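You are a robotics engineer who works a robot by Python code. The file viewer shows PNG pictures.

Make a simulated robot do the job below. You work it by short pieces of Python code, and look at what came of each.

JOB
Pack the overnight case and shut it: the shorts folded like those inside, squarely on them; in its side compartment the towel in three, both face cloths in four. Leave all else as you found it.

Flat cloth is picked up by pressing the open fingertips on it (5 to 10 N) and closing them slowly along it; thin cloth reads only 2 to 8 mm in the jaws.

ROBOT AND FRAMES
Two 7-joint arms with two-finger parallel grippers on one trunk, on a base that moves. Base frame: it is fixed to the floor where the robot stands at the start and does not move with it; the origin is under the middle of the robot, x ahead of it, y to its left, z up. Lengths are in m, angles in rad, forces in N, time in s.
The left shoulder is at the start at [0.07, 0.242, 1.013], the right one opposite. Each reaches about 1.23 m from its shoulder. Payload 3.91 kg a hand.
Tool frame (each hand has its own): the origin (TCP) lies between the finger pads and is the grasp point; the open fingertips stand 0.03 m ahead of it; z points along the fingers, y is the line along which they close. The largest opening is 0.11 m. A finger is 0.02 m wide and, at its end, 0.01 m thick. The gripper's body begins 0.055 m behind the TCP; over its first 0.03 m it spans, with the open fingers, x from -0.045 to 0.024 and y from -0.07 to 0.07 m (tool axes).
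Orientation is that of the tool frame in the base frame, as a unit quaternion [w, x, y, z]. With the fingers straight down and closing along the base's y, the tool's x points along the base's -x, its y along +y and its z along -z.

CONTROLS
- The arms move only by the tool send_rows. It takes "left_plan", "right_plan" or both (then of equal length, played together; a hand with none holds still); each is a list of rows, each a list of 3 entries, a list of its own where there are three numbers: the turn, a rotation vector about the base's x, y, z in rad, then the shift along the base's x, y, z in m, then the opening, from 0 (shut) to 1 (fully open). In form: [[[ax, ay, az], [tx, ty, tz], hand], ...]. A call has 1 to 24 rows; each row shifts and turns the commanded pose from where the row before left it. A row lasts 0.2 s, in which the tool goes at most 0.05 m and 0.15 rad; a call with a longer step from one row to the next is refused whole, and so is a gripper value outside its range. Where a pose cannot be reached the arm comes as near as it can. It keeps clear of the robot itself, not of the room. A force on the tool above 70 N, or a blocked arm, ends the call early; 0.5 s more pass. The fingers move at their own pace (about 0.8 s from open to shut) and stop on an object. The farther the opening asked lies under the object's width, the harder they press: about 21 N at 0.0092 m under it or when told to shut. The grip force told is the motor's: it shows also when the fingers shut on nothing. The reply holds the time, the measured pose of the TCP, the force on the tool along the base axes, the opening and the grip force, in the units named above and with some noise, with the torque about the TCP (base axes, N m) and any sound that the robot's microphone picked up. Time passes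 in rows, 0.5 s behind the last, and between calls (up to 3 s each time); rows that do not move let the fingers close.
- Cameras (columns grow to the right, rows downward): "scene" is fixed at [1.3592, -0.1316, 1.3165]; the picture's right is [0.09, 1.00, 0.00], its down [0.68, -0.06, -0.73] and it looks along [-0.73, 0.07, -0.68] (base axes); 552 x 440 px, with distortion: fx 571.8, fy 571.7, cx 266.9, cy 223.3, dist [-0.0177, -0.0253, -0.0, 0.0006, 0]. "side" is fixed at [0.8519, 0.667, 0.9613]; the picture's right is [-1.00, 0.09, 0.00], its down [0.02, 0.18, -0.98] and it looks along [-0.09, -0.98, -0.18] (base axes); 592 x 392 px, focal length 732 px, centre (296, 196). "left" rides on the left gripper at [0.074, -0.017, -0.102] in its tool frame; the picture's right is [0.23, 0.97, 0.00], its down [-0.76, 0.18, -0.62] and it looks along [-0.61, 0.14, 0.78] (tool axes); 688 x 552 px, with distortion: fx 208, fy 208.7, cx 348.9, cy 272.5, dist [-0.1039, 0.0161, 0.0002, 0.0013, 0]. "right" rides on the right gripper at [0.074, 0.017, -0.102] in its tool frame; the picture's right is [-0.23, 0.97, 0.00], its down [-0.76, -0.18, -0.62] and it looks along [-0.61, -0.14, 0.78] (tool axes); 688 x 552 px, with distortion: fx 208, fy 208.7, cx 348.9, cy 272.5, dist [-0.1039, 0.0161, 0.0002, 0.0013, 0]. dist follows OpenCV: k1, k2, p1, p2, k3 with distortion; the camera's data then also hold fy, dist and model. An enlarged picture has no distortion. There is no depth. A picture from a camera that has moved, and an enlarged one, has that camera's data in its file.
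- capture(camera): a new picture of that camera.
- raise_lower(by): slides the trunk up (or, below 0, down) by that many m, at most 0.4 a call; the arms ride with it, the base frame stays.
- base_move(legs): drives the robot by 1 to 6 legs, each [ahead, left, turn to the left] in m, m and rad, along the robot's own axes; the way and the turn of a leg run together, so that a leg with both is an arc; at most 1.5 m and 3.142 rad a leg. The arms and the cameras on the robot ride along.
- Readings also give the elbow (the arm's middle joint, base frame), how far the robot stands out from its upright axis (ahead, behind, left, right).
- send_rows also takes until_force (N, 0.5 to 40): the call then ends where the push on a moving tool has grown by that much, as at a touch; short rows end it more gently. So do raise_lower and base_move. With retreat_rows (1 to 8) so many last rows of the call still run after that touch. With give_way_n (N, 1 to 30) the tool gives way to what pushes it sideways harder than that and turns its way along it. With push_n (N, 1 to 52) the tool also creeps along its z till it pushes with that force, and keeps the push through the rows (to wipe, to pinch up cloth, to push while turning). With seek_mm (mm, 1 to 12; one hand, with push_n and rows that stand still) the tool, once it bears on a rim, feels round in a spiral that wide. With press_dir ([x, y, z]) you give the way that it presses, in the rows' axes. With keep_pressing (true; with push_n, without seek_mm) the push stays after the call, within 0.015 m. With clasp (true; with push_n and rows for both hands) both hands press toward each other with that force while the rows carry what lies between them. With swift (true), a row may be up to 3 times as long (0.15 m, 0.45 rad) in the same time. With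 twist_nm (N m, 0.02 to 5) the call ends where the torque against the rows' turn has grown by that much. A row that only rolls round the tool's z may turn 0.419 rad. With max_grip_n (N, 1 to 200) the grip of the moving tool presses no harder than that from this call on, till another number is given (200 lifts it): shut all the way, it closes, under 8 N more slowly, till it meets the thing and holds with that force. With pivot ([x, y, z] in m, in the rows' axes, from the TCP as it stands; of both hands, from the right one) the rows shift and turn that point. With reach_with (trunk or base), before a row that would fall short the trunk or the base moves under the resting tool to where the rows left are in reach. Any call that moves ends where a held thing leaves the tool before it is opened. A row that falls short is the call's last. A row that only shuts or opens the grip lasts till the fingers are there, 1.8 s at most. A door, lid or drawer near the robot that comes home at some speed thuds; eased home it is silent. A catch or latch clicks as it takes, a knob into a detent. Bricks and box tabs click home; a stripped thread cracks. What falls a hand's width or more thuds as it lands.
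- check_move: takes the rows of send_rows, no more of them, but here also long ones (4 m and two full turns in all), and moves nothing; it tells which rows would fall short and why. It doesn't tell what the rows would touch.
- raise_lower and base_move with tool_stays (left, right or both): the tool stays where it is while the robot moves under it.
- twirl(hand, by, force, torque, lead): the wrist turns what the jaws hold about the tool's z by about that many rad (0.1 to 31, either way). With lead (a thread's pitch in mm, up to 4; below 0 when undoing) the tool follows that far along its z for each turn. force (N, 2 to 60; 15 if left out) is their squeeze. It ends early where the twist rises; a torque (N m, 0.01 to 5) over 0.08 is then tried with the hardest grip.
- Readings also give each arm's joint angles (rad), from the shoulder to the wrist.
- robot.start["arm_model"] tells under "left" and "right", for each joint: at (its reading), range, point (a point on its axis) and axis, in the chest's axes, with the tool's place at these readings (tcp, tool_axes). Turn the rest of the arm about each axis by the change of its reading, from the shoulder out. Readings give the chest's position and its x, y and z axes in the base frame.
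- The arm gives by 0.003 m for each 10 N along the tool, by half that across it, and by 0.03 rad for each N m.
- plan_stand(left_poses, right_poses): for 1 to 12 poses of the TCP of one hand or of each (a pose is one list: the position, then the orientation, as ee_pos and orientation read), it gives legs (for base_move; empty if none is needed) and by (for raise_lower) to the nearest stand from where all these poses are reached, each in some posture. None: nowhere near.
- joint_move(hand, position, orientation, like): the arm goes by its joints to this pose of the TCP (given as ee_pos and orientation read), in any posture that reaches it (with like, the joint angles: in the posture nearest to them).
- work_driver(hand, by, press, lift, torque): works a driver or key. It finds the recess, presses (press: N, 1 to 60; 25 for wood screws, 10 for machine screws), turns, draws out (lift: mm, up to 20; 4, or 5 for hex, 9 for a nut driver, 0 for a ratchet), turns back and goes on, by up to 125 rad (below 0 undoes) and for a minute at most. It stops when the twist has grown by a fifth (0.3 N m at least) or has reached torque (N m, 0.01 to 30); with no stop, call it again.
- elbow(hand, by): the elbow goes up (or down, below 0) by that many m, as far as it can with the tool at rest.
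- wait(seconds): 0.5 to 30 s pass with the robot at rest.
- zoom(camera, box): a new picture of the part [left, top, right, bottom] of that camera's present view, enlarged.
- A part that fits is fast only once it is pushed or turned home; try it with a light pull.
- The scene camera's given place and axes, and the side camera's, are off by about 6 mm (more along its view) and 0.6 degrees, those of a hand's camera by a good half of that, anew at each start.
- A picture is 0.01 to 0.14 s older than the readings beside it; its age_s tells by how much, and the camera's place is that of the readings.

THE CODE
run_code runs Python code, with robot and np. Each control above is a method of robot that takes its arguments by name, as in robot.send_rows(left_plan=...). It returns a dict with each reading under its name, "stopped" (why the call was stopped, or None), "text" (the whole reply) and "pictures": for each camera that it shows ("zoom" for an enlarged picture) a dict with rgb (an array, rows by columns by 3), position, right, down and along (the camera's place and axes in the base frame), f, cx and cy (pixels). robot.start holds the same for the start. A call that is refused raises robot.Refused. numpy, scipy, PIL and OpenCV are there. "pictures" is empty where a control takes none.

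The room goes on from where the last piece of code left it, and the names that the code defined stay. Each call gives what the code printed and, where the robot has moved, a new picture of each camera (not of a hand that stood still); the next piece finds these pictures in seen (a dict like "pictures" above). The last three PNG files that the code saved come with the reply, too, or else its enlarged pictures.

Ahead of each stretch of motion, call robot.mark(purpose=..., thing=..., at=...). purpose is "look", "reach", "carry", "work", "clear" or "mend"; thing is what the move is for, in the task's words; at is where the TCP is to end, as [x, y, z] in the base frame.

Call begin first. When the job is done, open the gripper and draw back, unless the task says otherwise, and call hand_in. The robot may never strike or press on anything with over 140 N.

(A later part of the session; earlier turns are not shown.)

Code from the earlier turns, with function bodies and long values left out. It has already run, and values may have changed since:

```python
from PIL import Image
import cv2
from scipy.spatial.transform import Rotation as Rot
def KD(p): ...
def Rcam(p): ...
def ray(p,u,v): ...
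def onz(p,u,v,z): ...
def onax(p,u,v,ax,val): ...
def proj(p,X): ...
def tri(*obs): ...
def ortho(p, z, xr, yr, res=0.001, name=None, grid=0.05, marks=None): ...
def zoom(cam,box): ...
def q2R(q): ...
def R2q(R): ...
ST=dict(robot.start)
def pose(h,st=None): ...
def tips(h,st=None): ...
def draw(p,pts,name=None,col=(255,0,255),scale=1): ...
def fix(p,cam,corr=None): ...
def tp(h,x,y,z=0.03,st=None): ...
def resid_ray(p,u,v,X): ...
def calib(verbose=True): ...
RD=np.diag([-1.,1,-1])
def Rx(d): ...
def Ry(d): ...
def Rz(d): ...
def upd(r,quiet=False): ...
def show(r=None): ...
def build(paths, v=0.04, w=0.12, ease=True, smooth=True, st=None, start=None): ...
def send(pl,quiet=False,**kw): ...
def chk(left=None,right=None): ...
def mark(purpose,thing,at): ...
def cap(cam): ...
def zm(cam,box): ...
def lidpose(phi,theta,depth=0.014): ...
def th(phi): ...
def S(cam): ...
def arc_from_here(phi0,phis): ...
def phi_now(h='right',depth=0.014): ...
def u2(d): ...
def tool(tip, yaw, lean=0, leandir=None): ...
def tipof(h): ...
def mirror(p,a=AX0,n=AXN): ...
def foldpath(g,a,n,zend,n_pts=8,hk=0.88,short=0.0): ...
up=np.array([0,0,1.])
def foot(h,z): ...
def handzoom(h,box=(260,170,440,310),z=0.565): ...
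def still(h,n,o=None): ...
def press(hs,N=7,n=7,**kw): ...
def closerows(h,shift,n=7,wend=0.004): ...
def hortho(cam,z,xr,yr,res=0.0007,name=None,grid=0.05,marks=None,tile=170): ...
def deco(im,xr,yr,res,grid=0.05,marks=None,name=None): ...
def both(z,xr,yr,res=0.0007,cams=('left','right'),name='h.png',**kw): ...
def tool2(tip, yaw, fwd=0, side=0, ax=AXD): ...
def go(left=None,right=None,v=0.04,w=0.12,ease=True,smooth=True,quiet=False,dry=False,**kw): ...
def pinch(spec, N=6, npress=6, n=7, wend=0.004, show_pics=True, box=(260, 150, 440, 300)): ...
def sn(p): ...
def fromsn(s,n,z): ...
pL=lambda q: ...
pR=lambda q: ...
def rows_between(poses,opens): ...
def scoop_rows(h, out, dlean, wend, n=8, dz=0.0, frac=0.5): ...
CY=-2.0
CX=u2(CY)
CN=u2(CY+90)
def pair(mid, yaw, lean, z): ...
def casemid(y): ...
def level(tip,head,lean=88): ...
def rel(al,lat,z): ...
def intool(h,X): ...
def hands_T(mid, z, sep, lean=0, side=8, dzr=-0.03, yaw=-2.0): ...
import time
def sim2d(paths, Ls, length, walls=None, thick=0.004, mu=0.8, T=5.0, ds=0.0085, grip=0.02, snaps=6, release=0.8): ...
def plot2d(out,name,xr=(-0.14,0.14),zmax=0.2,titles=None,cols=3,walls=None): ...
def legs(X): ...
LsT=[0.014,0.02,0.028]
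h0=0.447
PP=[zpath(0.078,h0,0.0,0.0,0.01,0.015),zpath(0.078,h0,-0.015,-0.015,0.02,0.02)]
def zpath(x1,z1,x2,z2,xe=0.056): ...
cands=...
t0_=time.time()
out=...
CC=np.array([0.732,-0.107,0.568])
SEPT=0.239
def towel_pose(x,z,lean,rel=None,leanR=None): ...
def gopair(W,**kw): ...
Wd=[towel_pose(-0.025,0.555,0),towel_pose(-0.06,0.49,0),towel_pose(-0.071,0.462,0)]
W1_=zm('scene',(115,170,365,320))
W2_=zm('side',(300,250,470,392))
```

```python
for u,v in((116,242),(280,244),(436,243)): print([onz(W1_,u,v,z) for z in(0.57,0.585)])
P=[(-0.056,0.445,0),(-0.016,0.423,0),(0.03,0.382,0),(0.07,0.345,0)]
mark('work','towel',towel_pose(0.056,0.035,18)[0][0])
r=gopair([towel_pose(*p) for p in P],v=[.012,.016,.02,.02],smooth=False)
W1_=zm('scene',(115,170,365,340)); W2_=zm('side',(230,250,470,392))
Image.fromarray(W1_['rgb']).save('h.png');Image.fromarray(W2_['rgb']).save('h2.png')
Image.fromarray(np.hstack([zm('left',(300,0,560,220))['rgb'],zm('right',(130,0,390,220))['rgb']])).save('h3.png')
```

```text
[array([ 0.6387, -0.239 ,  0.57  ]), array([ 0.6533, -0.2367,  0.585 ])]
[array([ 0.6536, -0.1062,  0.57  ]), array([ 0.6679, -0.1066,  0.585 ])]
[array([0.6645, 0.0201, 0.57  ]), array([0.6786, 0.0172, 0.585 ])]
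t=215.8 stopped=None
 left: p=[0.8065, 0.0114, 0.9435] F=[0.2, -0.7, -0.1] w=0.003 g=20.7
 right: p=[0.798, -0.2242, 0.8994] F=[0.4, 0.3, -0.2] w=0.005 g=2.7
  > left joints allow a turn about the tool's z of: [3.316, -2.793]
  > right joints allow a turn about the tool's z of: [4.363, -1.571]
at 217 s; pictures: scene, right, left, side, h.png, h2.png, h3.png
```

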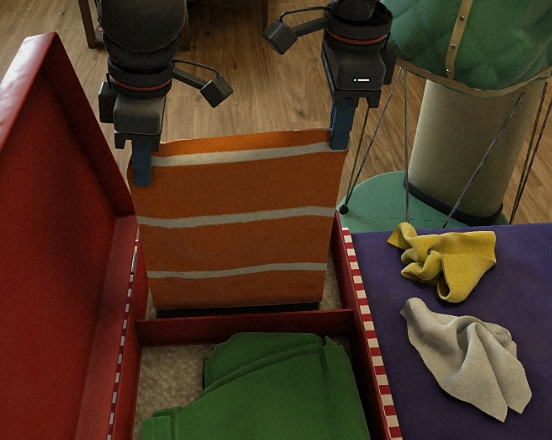

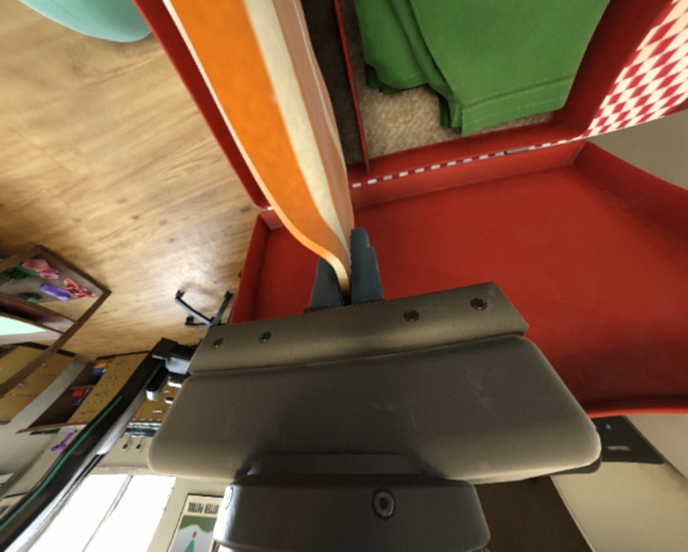

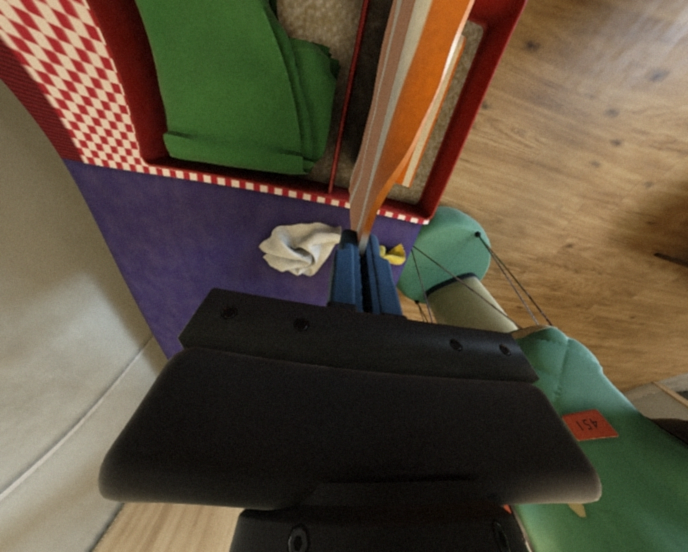

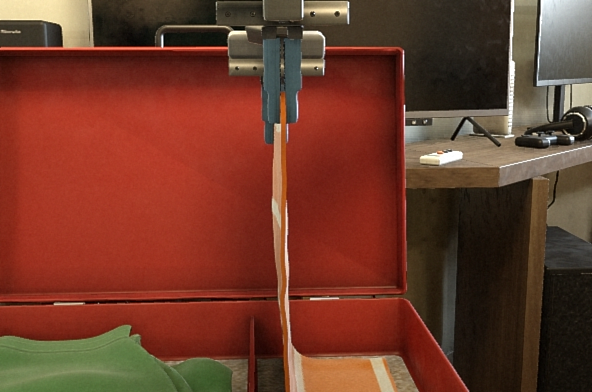

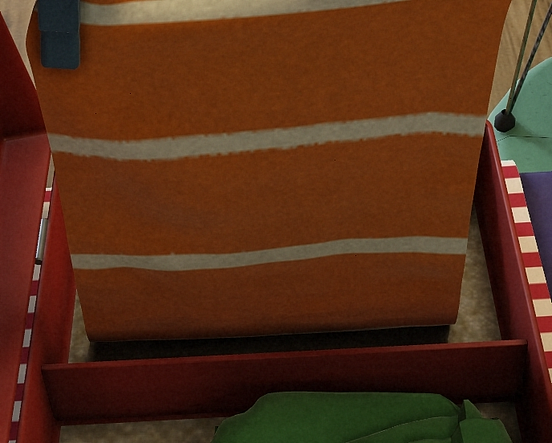

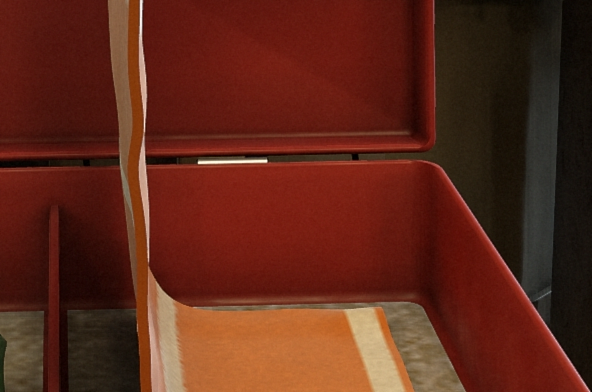

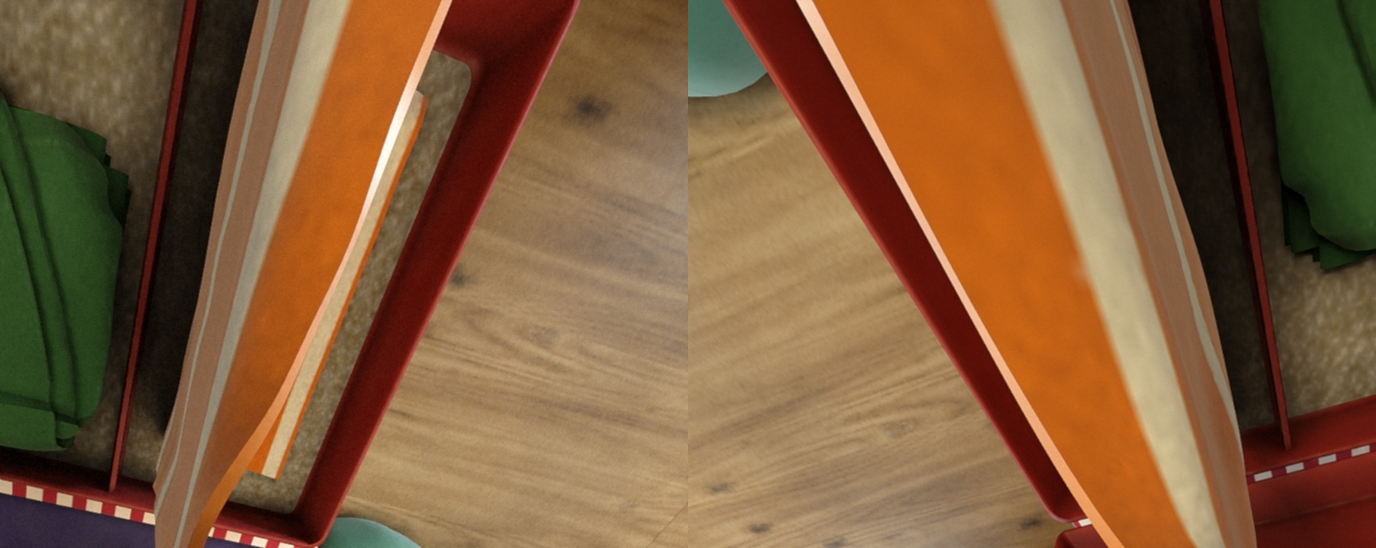

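```python
print(onz(W2_,383,309,0.572),onax(W2_,150,270,1,-0.24),onax(W2_,195,307,1,-0.24))
P=[(0.035,0.323,0),(-0.02,0.244,-4),(-0.06,0.185,-8)]
r=gopair([towel_pose(*p) for p in P],v=[.014,.02,.02],smooth=False)
W2_=zm('side',(230,250,470,392)); Image.fromarray(W2_['rgb']).save('h2.png')
W1_=zm('scene',(115,170,365,340)); Image.fromarray(W1_['rgb']).save('h.png')
```

```text
[ 0.65   -0.2512  0.572 ] [ 0.7791 -0.24    0.6036] [ 0.7549 -0.24    0.5818]
t=219.8 stopped=None
 left: p=[0.6719, 0.016, 0.7827] F=[0.4, -0.8, 0.0] w=0.003 g=20.9
 right: p=[0.6696, -0.2208, 0.7386] F=[0.1, 1.0, -0.2] w=0.005 g=2.9
  > left joints allow a turn about the tool's z of: [3.84, -2.094]
  > right joints allow a turn about the tool's z of: [4.189, -1.745]
at 220 s; pictures: scene, right, left, side, h2.png, h.png
```

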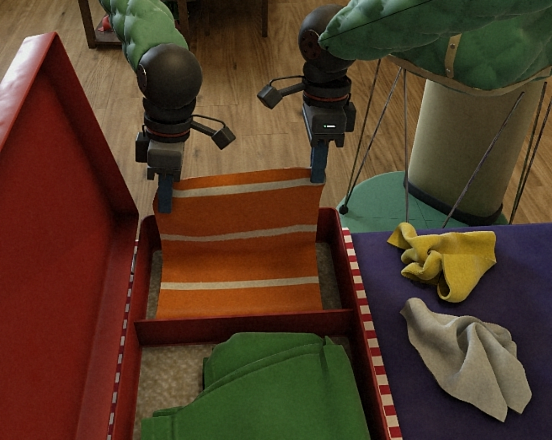

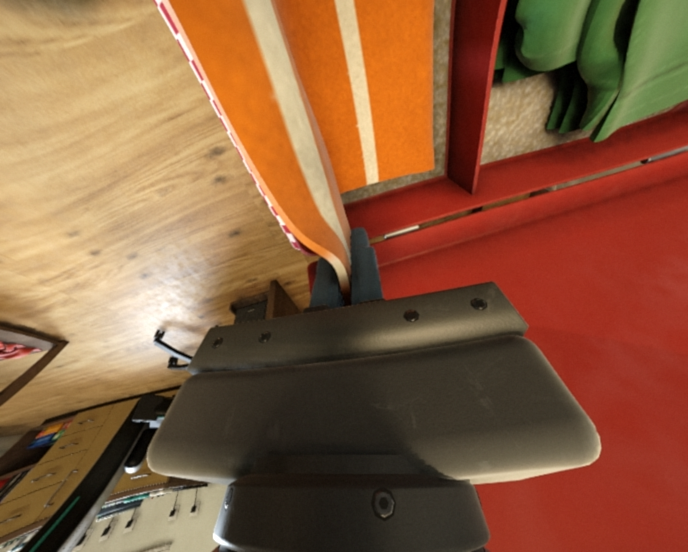

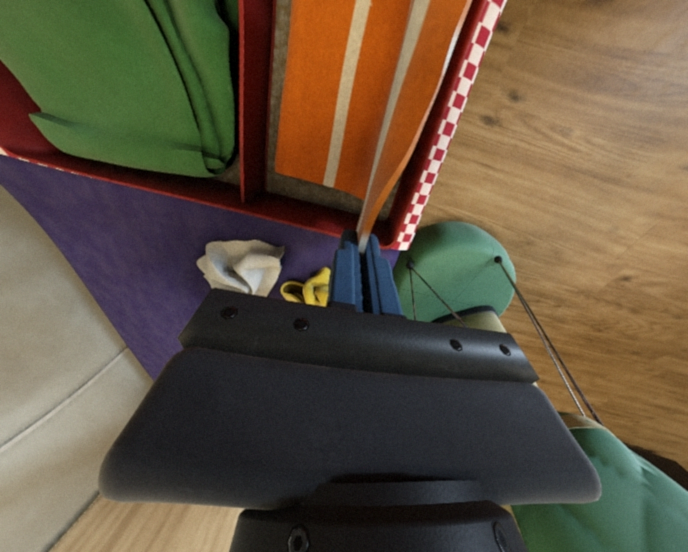

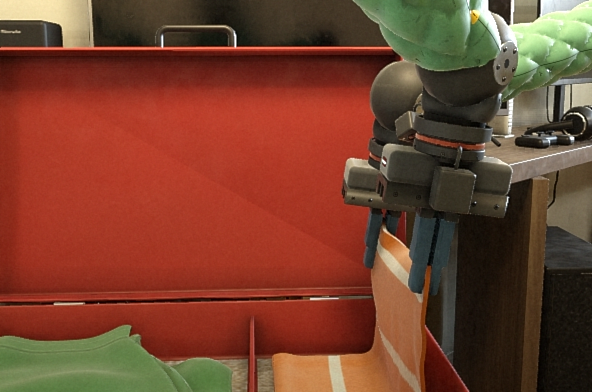

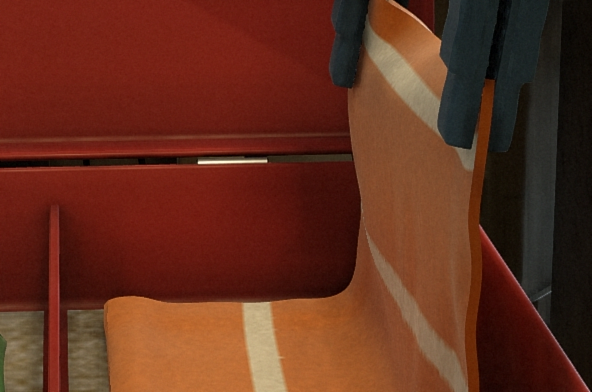

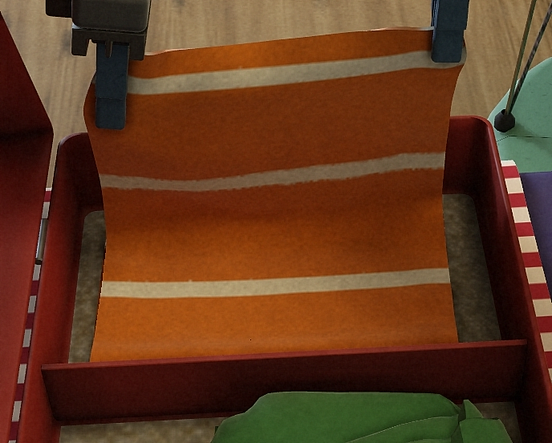

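```python
print('back nose',onax(W2_,104,312,1,-0.247),'back hang',onax(W2_,356,260,1,-0.24),'top edge right',onax(W2_,372,0,1,-0.235),'left top',onax(W2_,488,80,1,0.025),tipof('left'),tipof('right'))
both(0.578,(0.6,0.9),(-0.3,0.08),res=0.0006,name='h.png',grid=0.025)
```

```text
back nose [ 0.8034 -0.247   0.5778] back hang [ 0.6679 -0.24    0.6053] top edge right [ 0.6632 -0.235   0.75  ] left top [0.6729 0.025  0.7801] [0.676  0.0143 0.753 ] [ 0.6736 -0.2252  0.7092]
at 220 s; pictures: h.png
```

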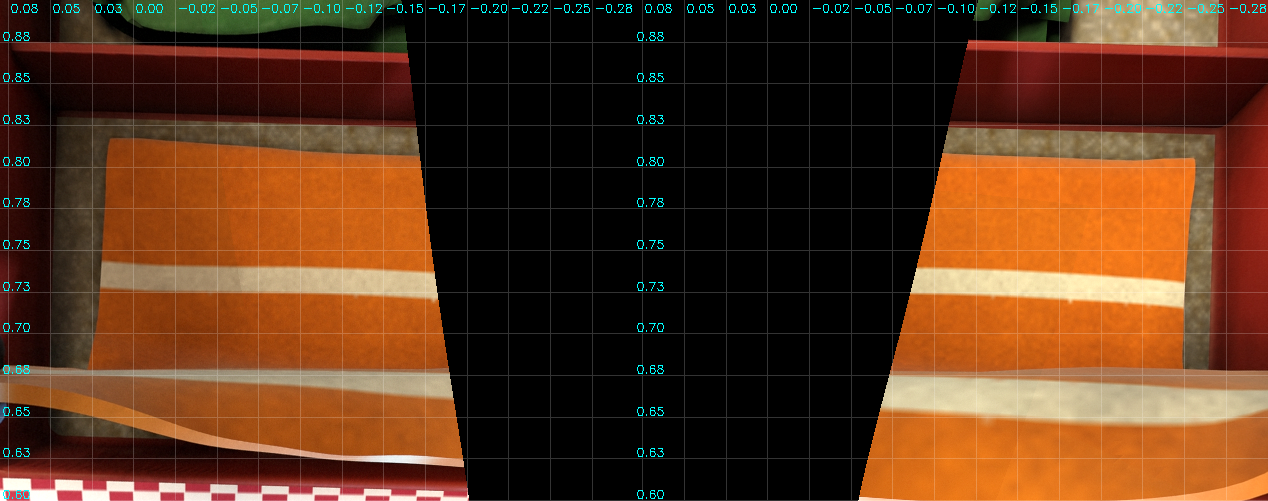

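```python
W=[towel_pose(-0.064,0.176,-6),towel_pose(-0.034,0.156,2),towel_pose(-0.002,0.112,10,(-0.016,-0.040),14),towel_pose(0.025,0.070,15,(-0.028,-0.028),24),towel_pose(0.048,0.033,19,(-0.038,-0.004),31)]
r=gopair(W,v=[.008,.014,.018,.018,.014],smooth=False)
print(tipof('left'),tipof('right'))
W2_=zm('side',(230,250,470,392)); Image.fromarray(W2_['rgb']).save('h2.png')
both(0.582,(0.6,0.9),(-0.3,0.08),res=0.0006,name='h.png',grid=0.025)
```

```text
t=224.0 stopped=None
 left: p=[0.794, 0.0124, 0.6288] F=[0.1, -0.8, 0.2] w=0.003 g=20.8
 right: p=[0.7538, -0.2221, 0.6225] F=[-0.6, 0.2, 0.2] w=0.005 g=2.7
  > left joints allow a turn about the tool's z of: [3.142, -2.967]
  > right joints allow a turn about the tool's z of: [4.538, -1.571]
[0.7842 0.0113 0.6005] [ 0.7383 -0.2256  0.597 ]
at 224 s; pictures: scene, right, left, side, h2.png, h.png
```

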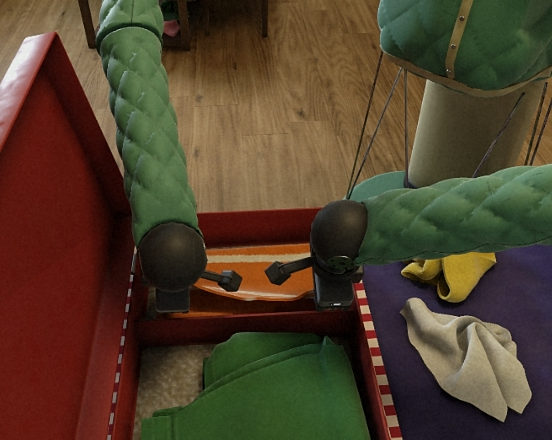

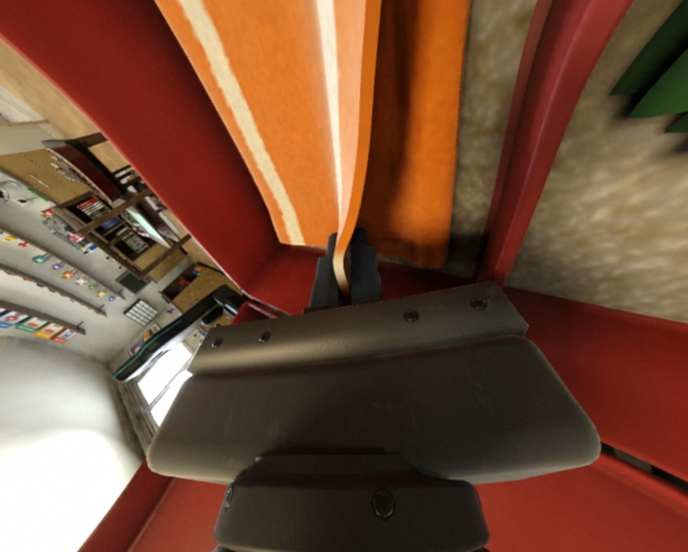

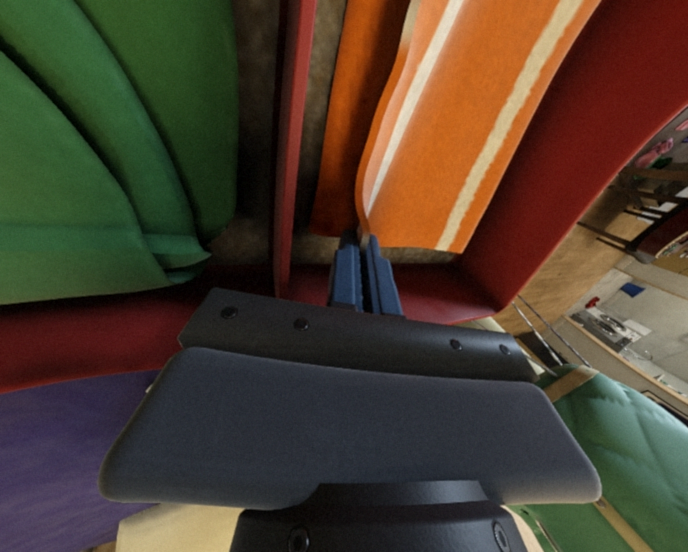

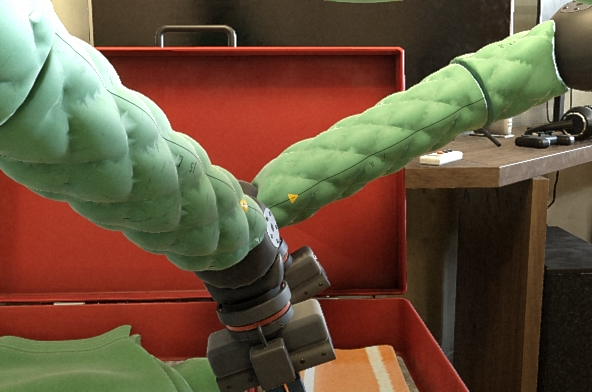

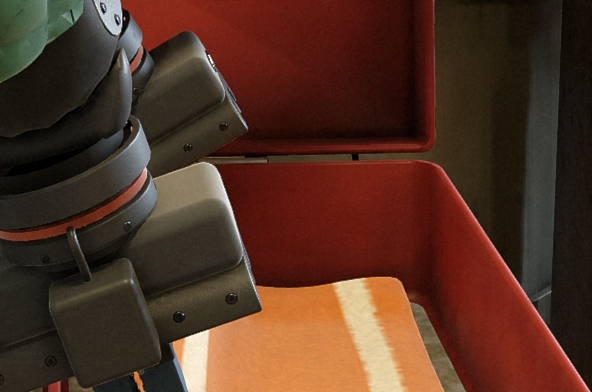

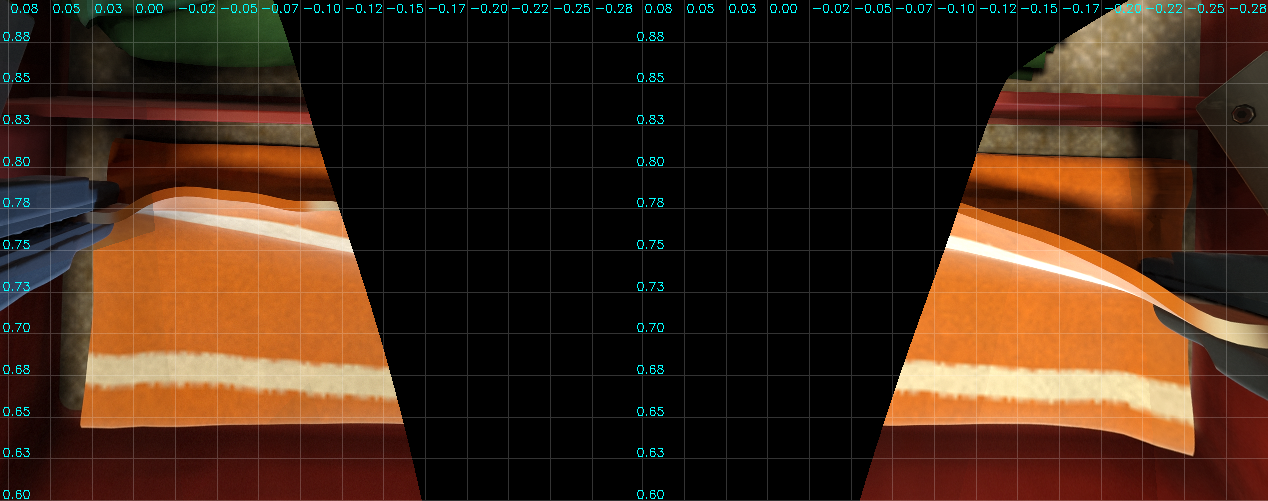

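```python
pl,Rl=pose('left'); pr,Rr=pose('right')
ml=tool([0.98,0.21,0.74],35); mr=tool([0.80,0.07,0.76],-145)
mark('clear','towel',ml[0])
r=go(left=[(pl+up*0.002,Rl,.17),(pl-Rl[:,2]*0.045+CX*0.004,Rl,.2),(*tool([0.84,0.04,0.72],80,12,0),.35),(*ml,.45)],
     right=[(pr+up*0.003,Rr,.19),(pr-Rr[:,2]*0.05+CX*0.006+up*0.003,Rr,.2),(*tool([0.795,-0.19,0.73],-100,18,10),.35),(*mr,.45)],v=[.002,.016,.03,.04])
print(ST['left_elbow'],ST['right_elbow'])
W1_=zm('scene',(115,190,365,340)); Image.fromarray(W1_['rgb']).save('h2.png')
both(0.566,(0.74,1.06),(0.08,0.38),res=0.0005,name='h.png',grid=0.02,cams=('left','scene'))
```

```text
t=229.1 stopped=None
 left: p=[0.9803, 0.2089, 0.77] F=[0.2, 0.1, 0.1] w=0.0502 g=0.1
 right: p=[0.7992, 0.0696, 0.7903] F=[0.3, -0.1, 0.3] w=0.0504 g=0.1
  > left joints allow a turn about the tool's z of: [2.094, -3.84]
  > right joints allow a turn about the tool's z of: [2.967, -2.967]
[0.971, 0.704, 1.072] [0.402, -0.221, 1.1]
at 229 s; pictures: scene, right, left, side, h2.png, h.png
```

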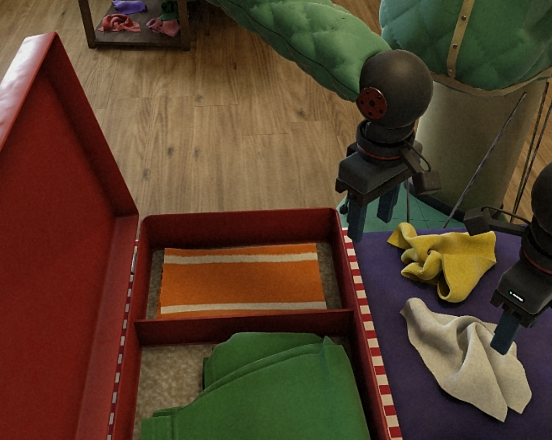

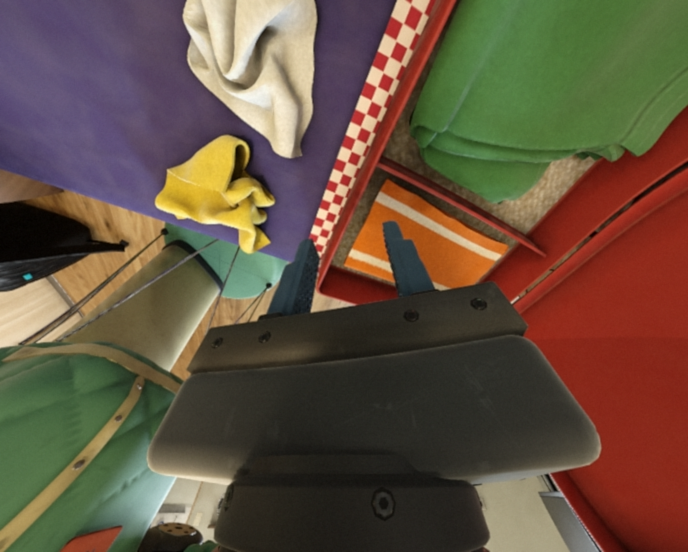

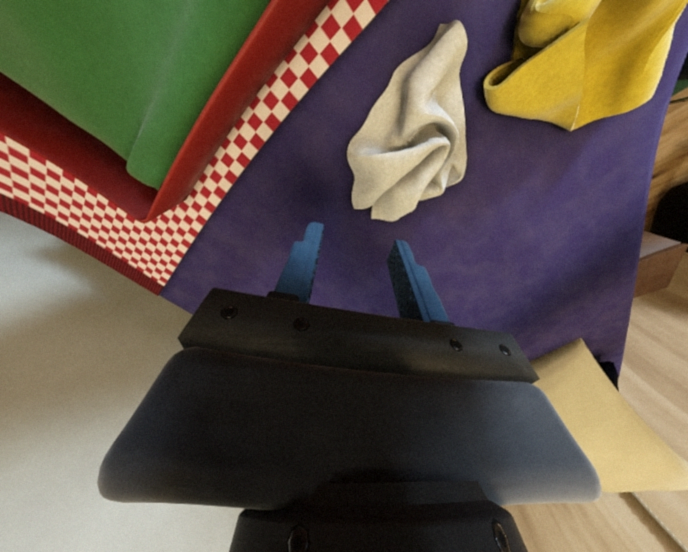

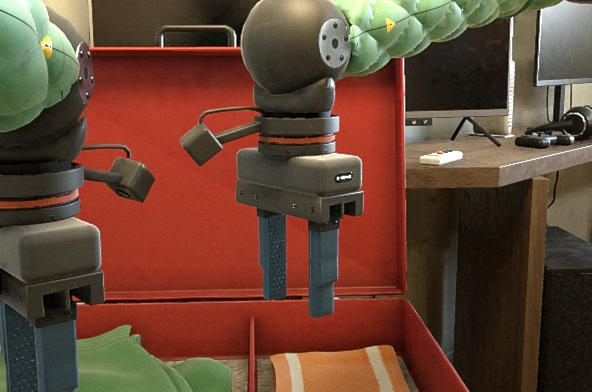

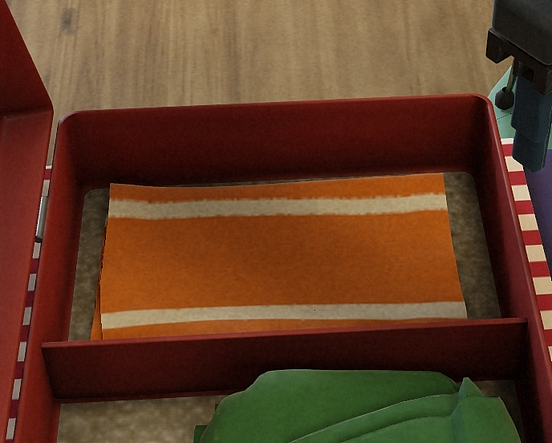

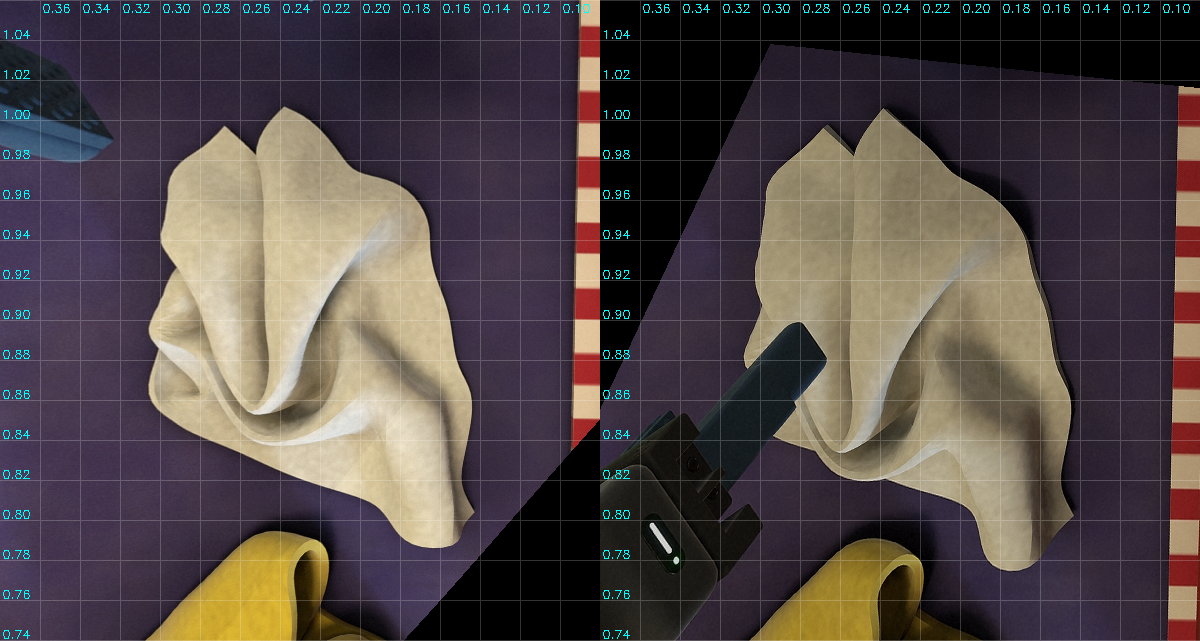

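```python
WF=0.042
dL=u2(162); dR=u2(90)
cL=np.array([1.004,0.231,0.565])+dL*(WF/2-0.003); cR=np.array([0.815,0.1445,0.565])+dR*(WF/2-0.004)
pL=lambda q: tool(q,72,4,342); pR=lambda q: tool(q,-180,4,270)
mark('reach','white face cloth',pL(cL)[0])
r=go(left=[(*pL(cL+up*0.08),WF/.11),(*pL(cL+up*0.028),WF/.11)],right=[(*pR(cR+[0,-0.015,0.09]),WF/.11),(*pR(cR+up*0.034),WF/.11)],v=[.035,.022])
Zl,a=handzoom('left',(240,130,460,310),0.566); Zr,b=handzoom('right',(240,130,460,310),0.566)
Image.fromarray(np.hstack([a,b])).save('h.png')
```

```text
t=231.6 stopped=None
 left: p=[0.9882, 0.2367, 0.6236] F=[0.4, 0.0, 0.3] w=0.0413 g=0.2
 right: p=[0.8148, 0.1593, 0.6285] F=[0.4, -0.3, 0.2] w=0.0434 g=0.1
  > left joints allow a turn about the tool's z of: [2.618, -3.316]
  > right joints allow a turn about the tool's z of: [2.269, -3.665]
at 232 s; pictures: scene, right, left, side, h.png
```

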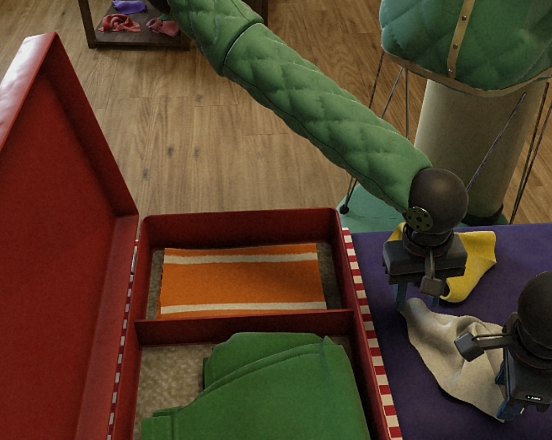

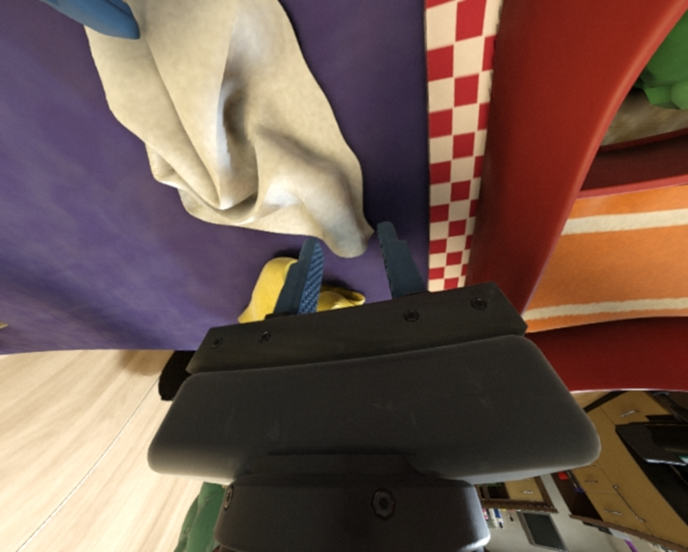

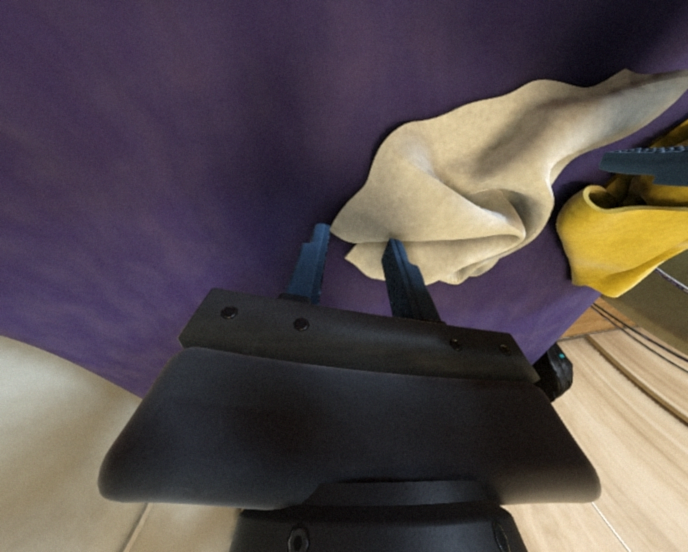

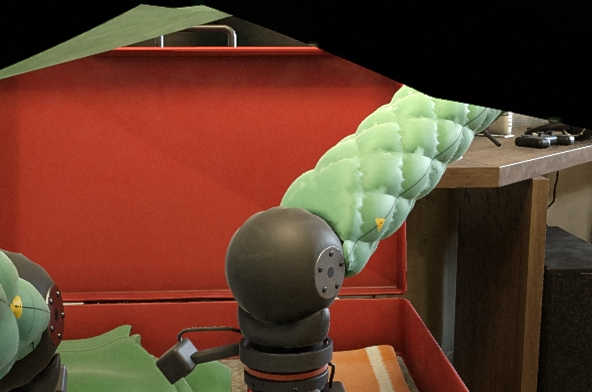

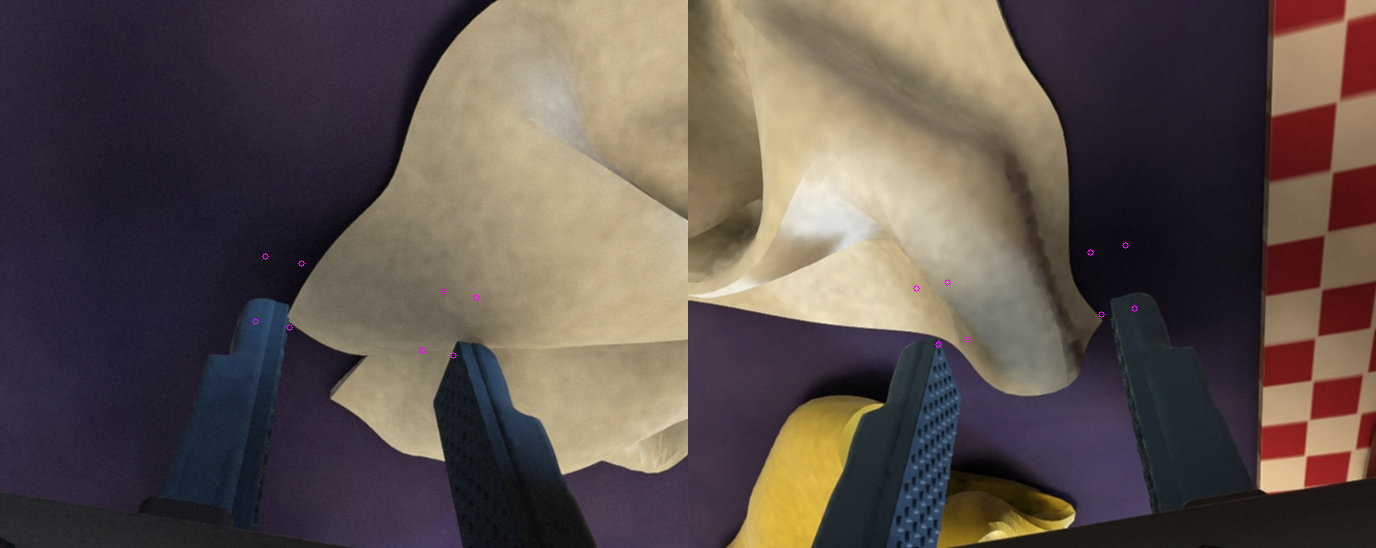

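```python
tL,tR=tipof('left'),tipof('right')
a=tL+u2(252)*0.007+dL*0.002; a[2]=0.573; b=tR+[0.002,0.0,0]; b[2]=0.573
mark('reach','white face cloth',pL(a)[0])
go(left=[(*pL(a),None)],right=[(*pR(b),None)],v=0.014,quiet=True)
r=press(['left','right'],5,6)
print(tipof('left'),tipof('right'),ST['left_torque'],ST['right_torque'])
Image.fromarray(np.hstack([zm(h,(260,150,440,300))['rgb'] for h in('left','right')])).save('h.png')
```

```text
t=234.1 stopped=None
 left: p=[0.9837, 0.2309, 0.5975] F=[-0.1, -0.2, 2.3] w=0.0413 g=0.4
 right: p=[0.8172, 0.1593, 0.5934] F=[0.4, -0.3, 1.0] w=0.0434 g=0.0
  > left joints allow a turn about the tool's z of: [2.618, -3.142]
  > right joints allow a turn about the tool's z of: [2.269, -3.665]
[0.9816 0.2315 0.5676] [0.8172 0.1615 0.5635] [0.01, 0.11, 0.01] [0.01, 0.05, 0.0]
at 234 s; pictures: scene, right, left, side, h.png
```

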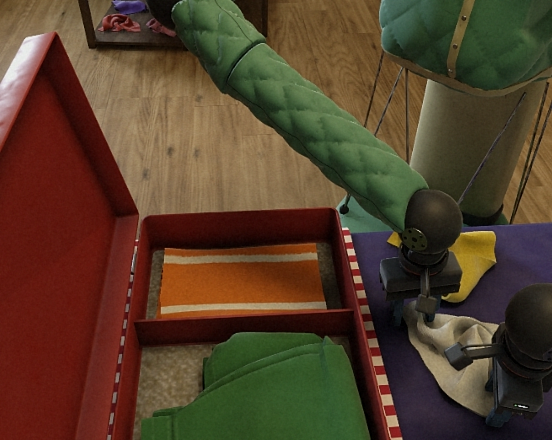

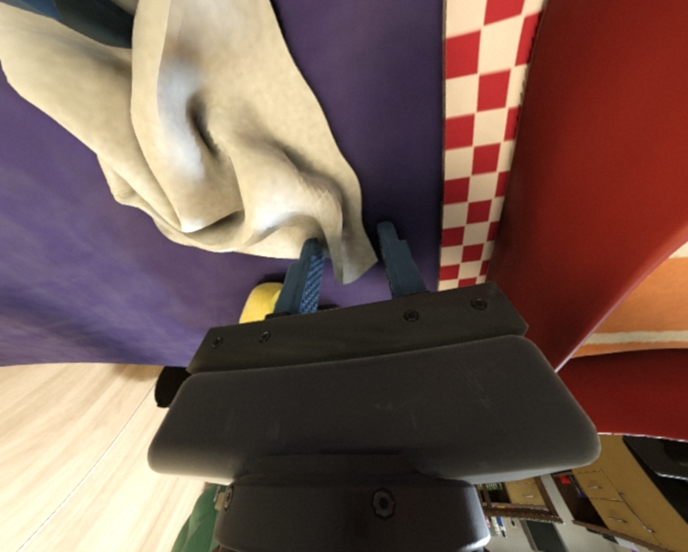

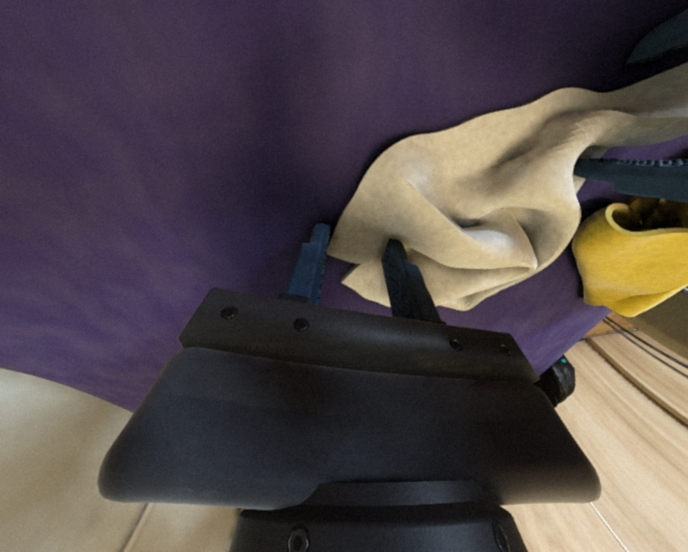

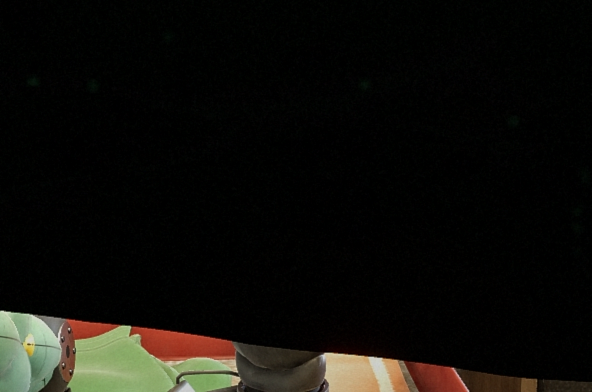

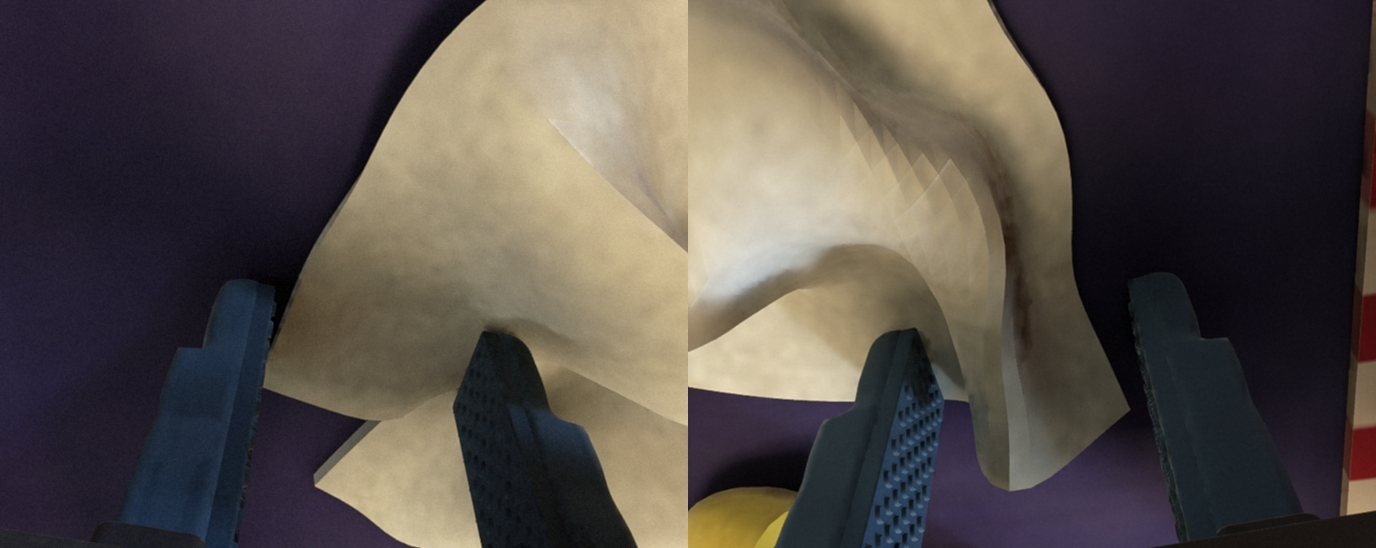

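```python
r=send({'left_plan':scoop_rows('left',-dL,10,0.009,n=7,dz=-0.0015,frac=0.45),'right_plan':scoop_rows('right',-dR,0,0.009,n=7,frac=0.15)},push_n=4.5)
print(tipof('left'),tipof('right'))
Image.fromarray(np.hstack([zm(h,(260,150,440,300))['rgb'] for h in('left','right')])).save('h.png')
```

```text
t=236.7 stopped=None
 left: p=[0.9748, 0.2332, 0.5944] F=[0.7, -0.2, 4.9] w=0.0045 g=12.9
 right: p=[0.8174, 0.1639, 0.593] F=[-0.6, -1.6, 4.7] w=0.0062 g=12.6
  > left joints allow a turn about the tool's z of: [2.618, -3.316]
  > right joints allow a turn about the tool's z of: [2.618, -3.665]
[0.9679 0.2354 0.5653] [0.8175 0.1661 0.5631]
at 237 s; pictures: scene, right, left, side, h.png
```

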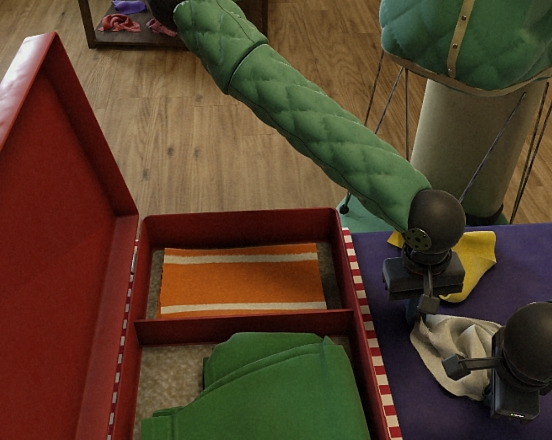

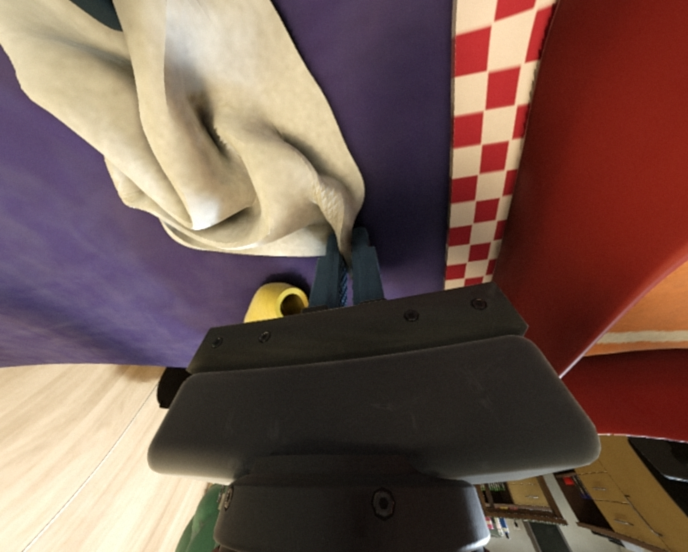

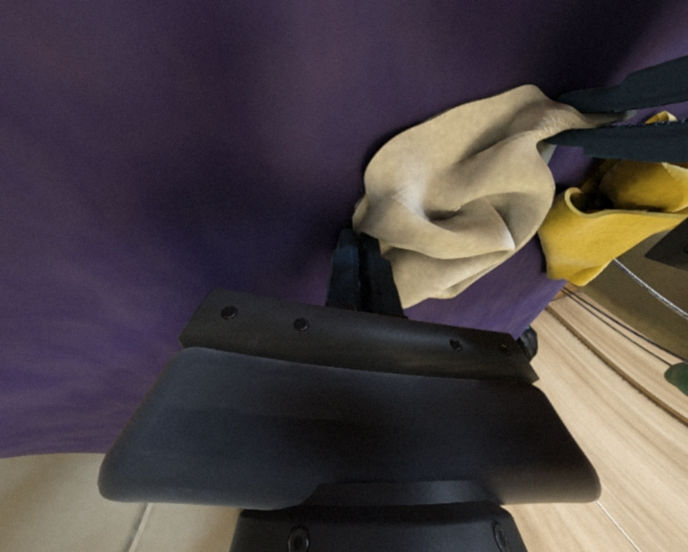

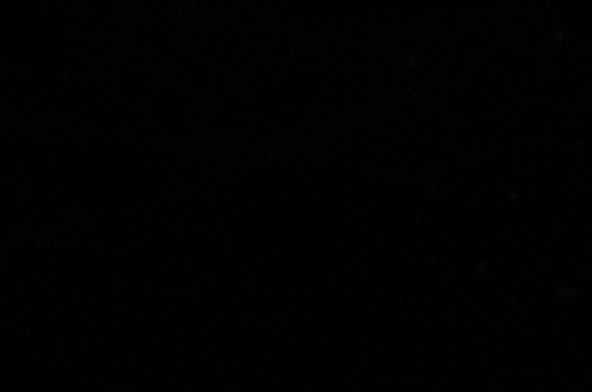

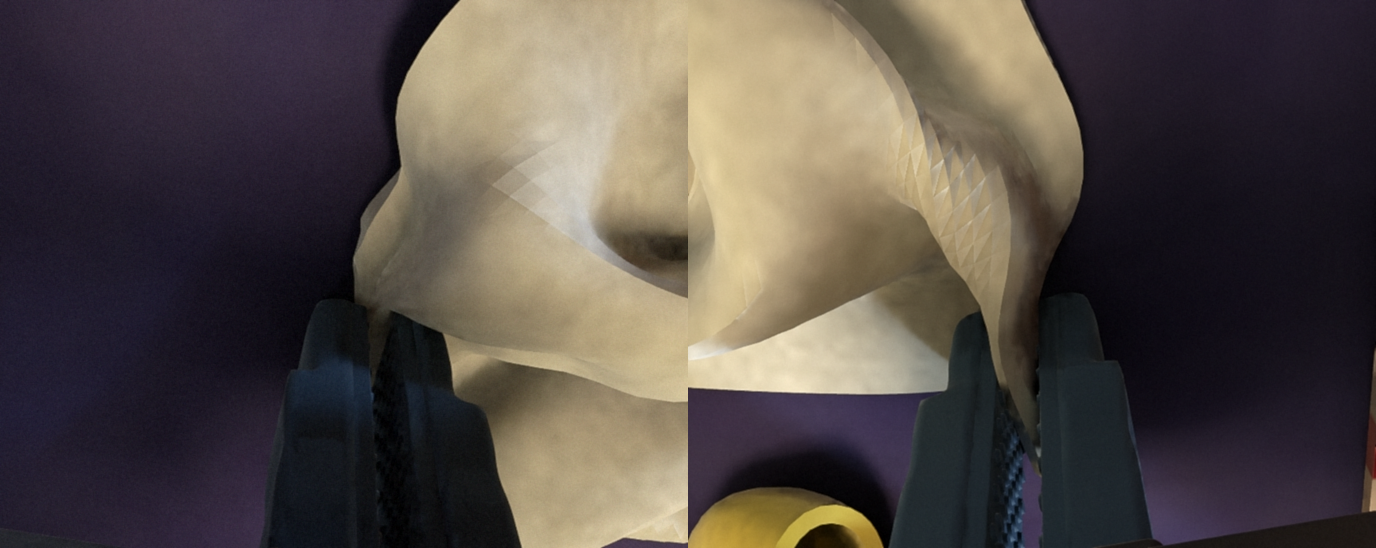

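```python
print(ST.keys())
print(tipof('left'),tipof('right'))
```

```text
dict_keys(['stopped', 'text', 'clock', 'left_ee_pos', 'left_orientation', 'left_contact_force', 'left_torque', 'left_width', 'left_grip_force', 'left_joint angles', 'left_elbow', 'right_ee_pos', 'right_orientation', 'right_contact_force', 'right_torque', 'right_width', 'right_grip_force', 'right_joint angles', 'right_elbow', 'trunk travel left (down, up)', 'robot x, y, heading', 'stands out', 'chest position', 'chest axes', 'pictures', 'arm_model', "left joints allow a turn about the tool's z of", "right joints allow a turn about the tool's z of", 'left_mean force', 'right_mean force', 'stopped in row 3 (right hand)', 'stopped in row 4 (right hand)', 'right hand out of reach, approached as far as the arm can'])
[0.9679 0.2354 0.5653] [0.8175 0.1661 0.5631]
at 237 s; pictures: none, as the robot has not moved
```

```python
a=cap('scene'); b=cap('left'); c=cap('right'); d=cap('side')
Image.fromarray(a['rgb']).resize((1104,880)).save('a.png')
Image.fromarray(np.hstack([b['rgb'],c['rgb']])).save('b.png')
Image.fromarray(d['rgb']).resize((1184,784)).save('c.png')
```

```text
at 237 s; pictures: a.png, b.png, c.png
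```

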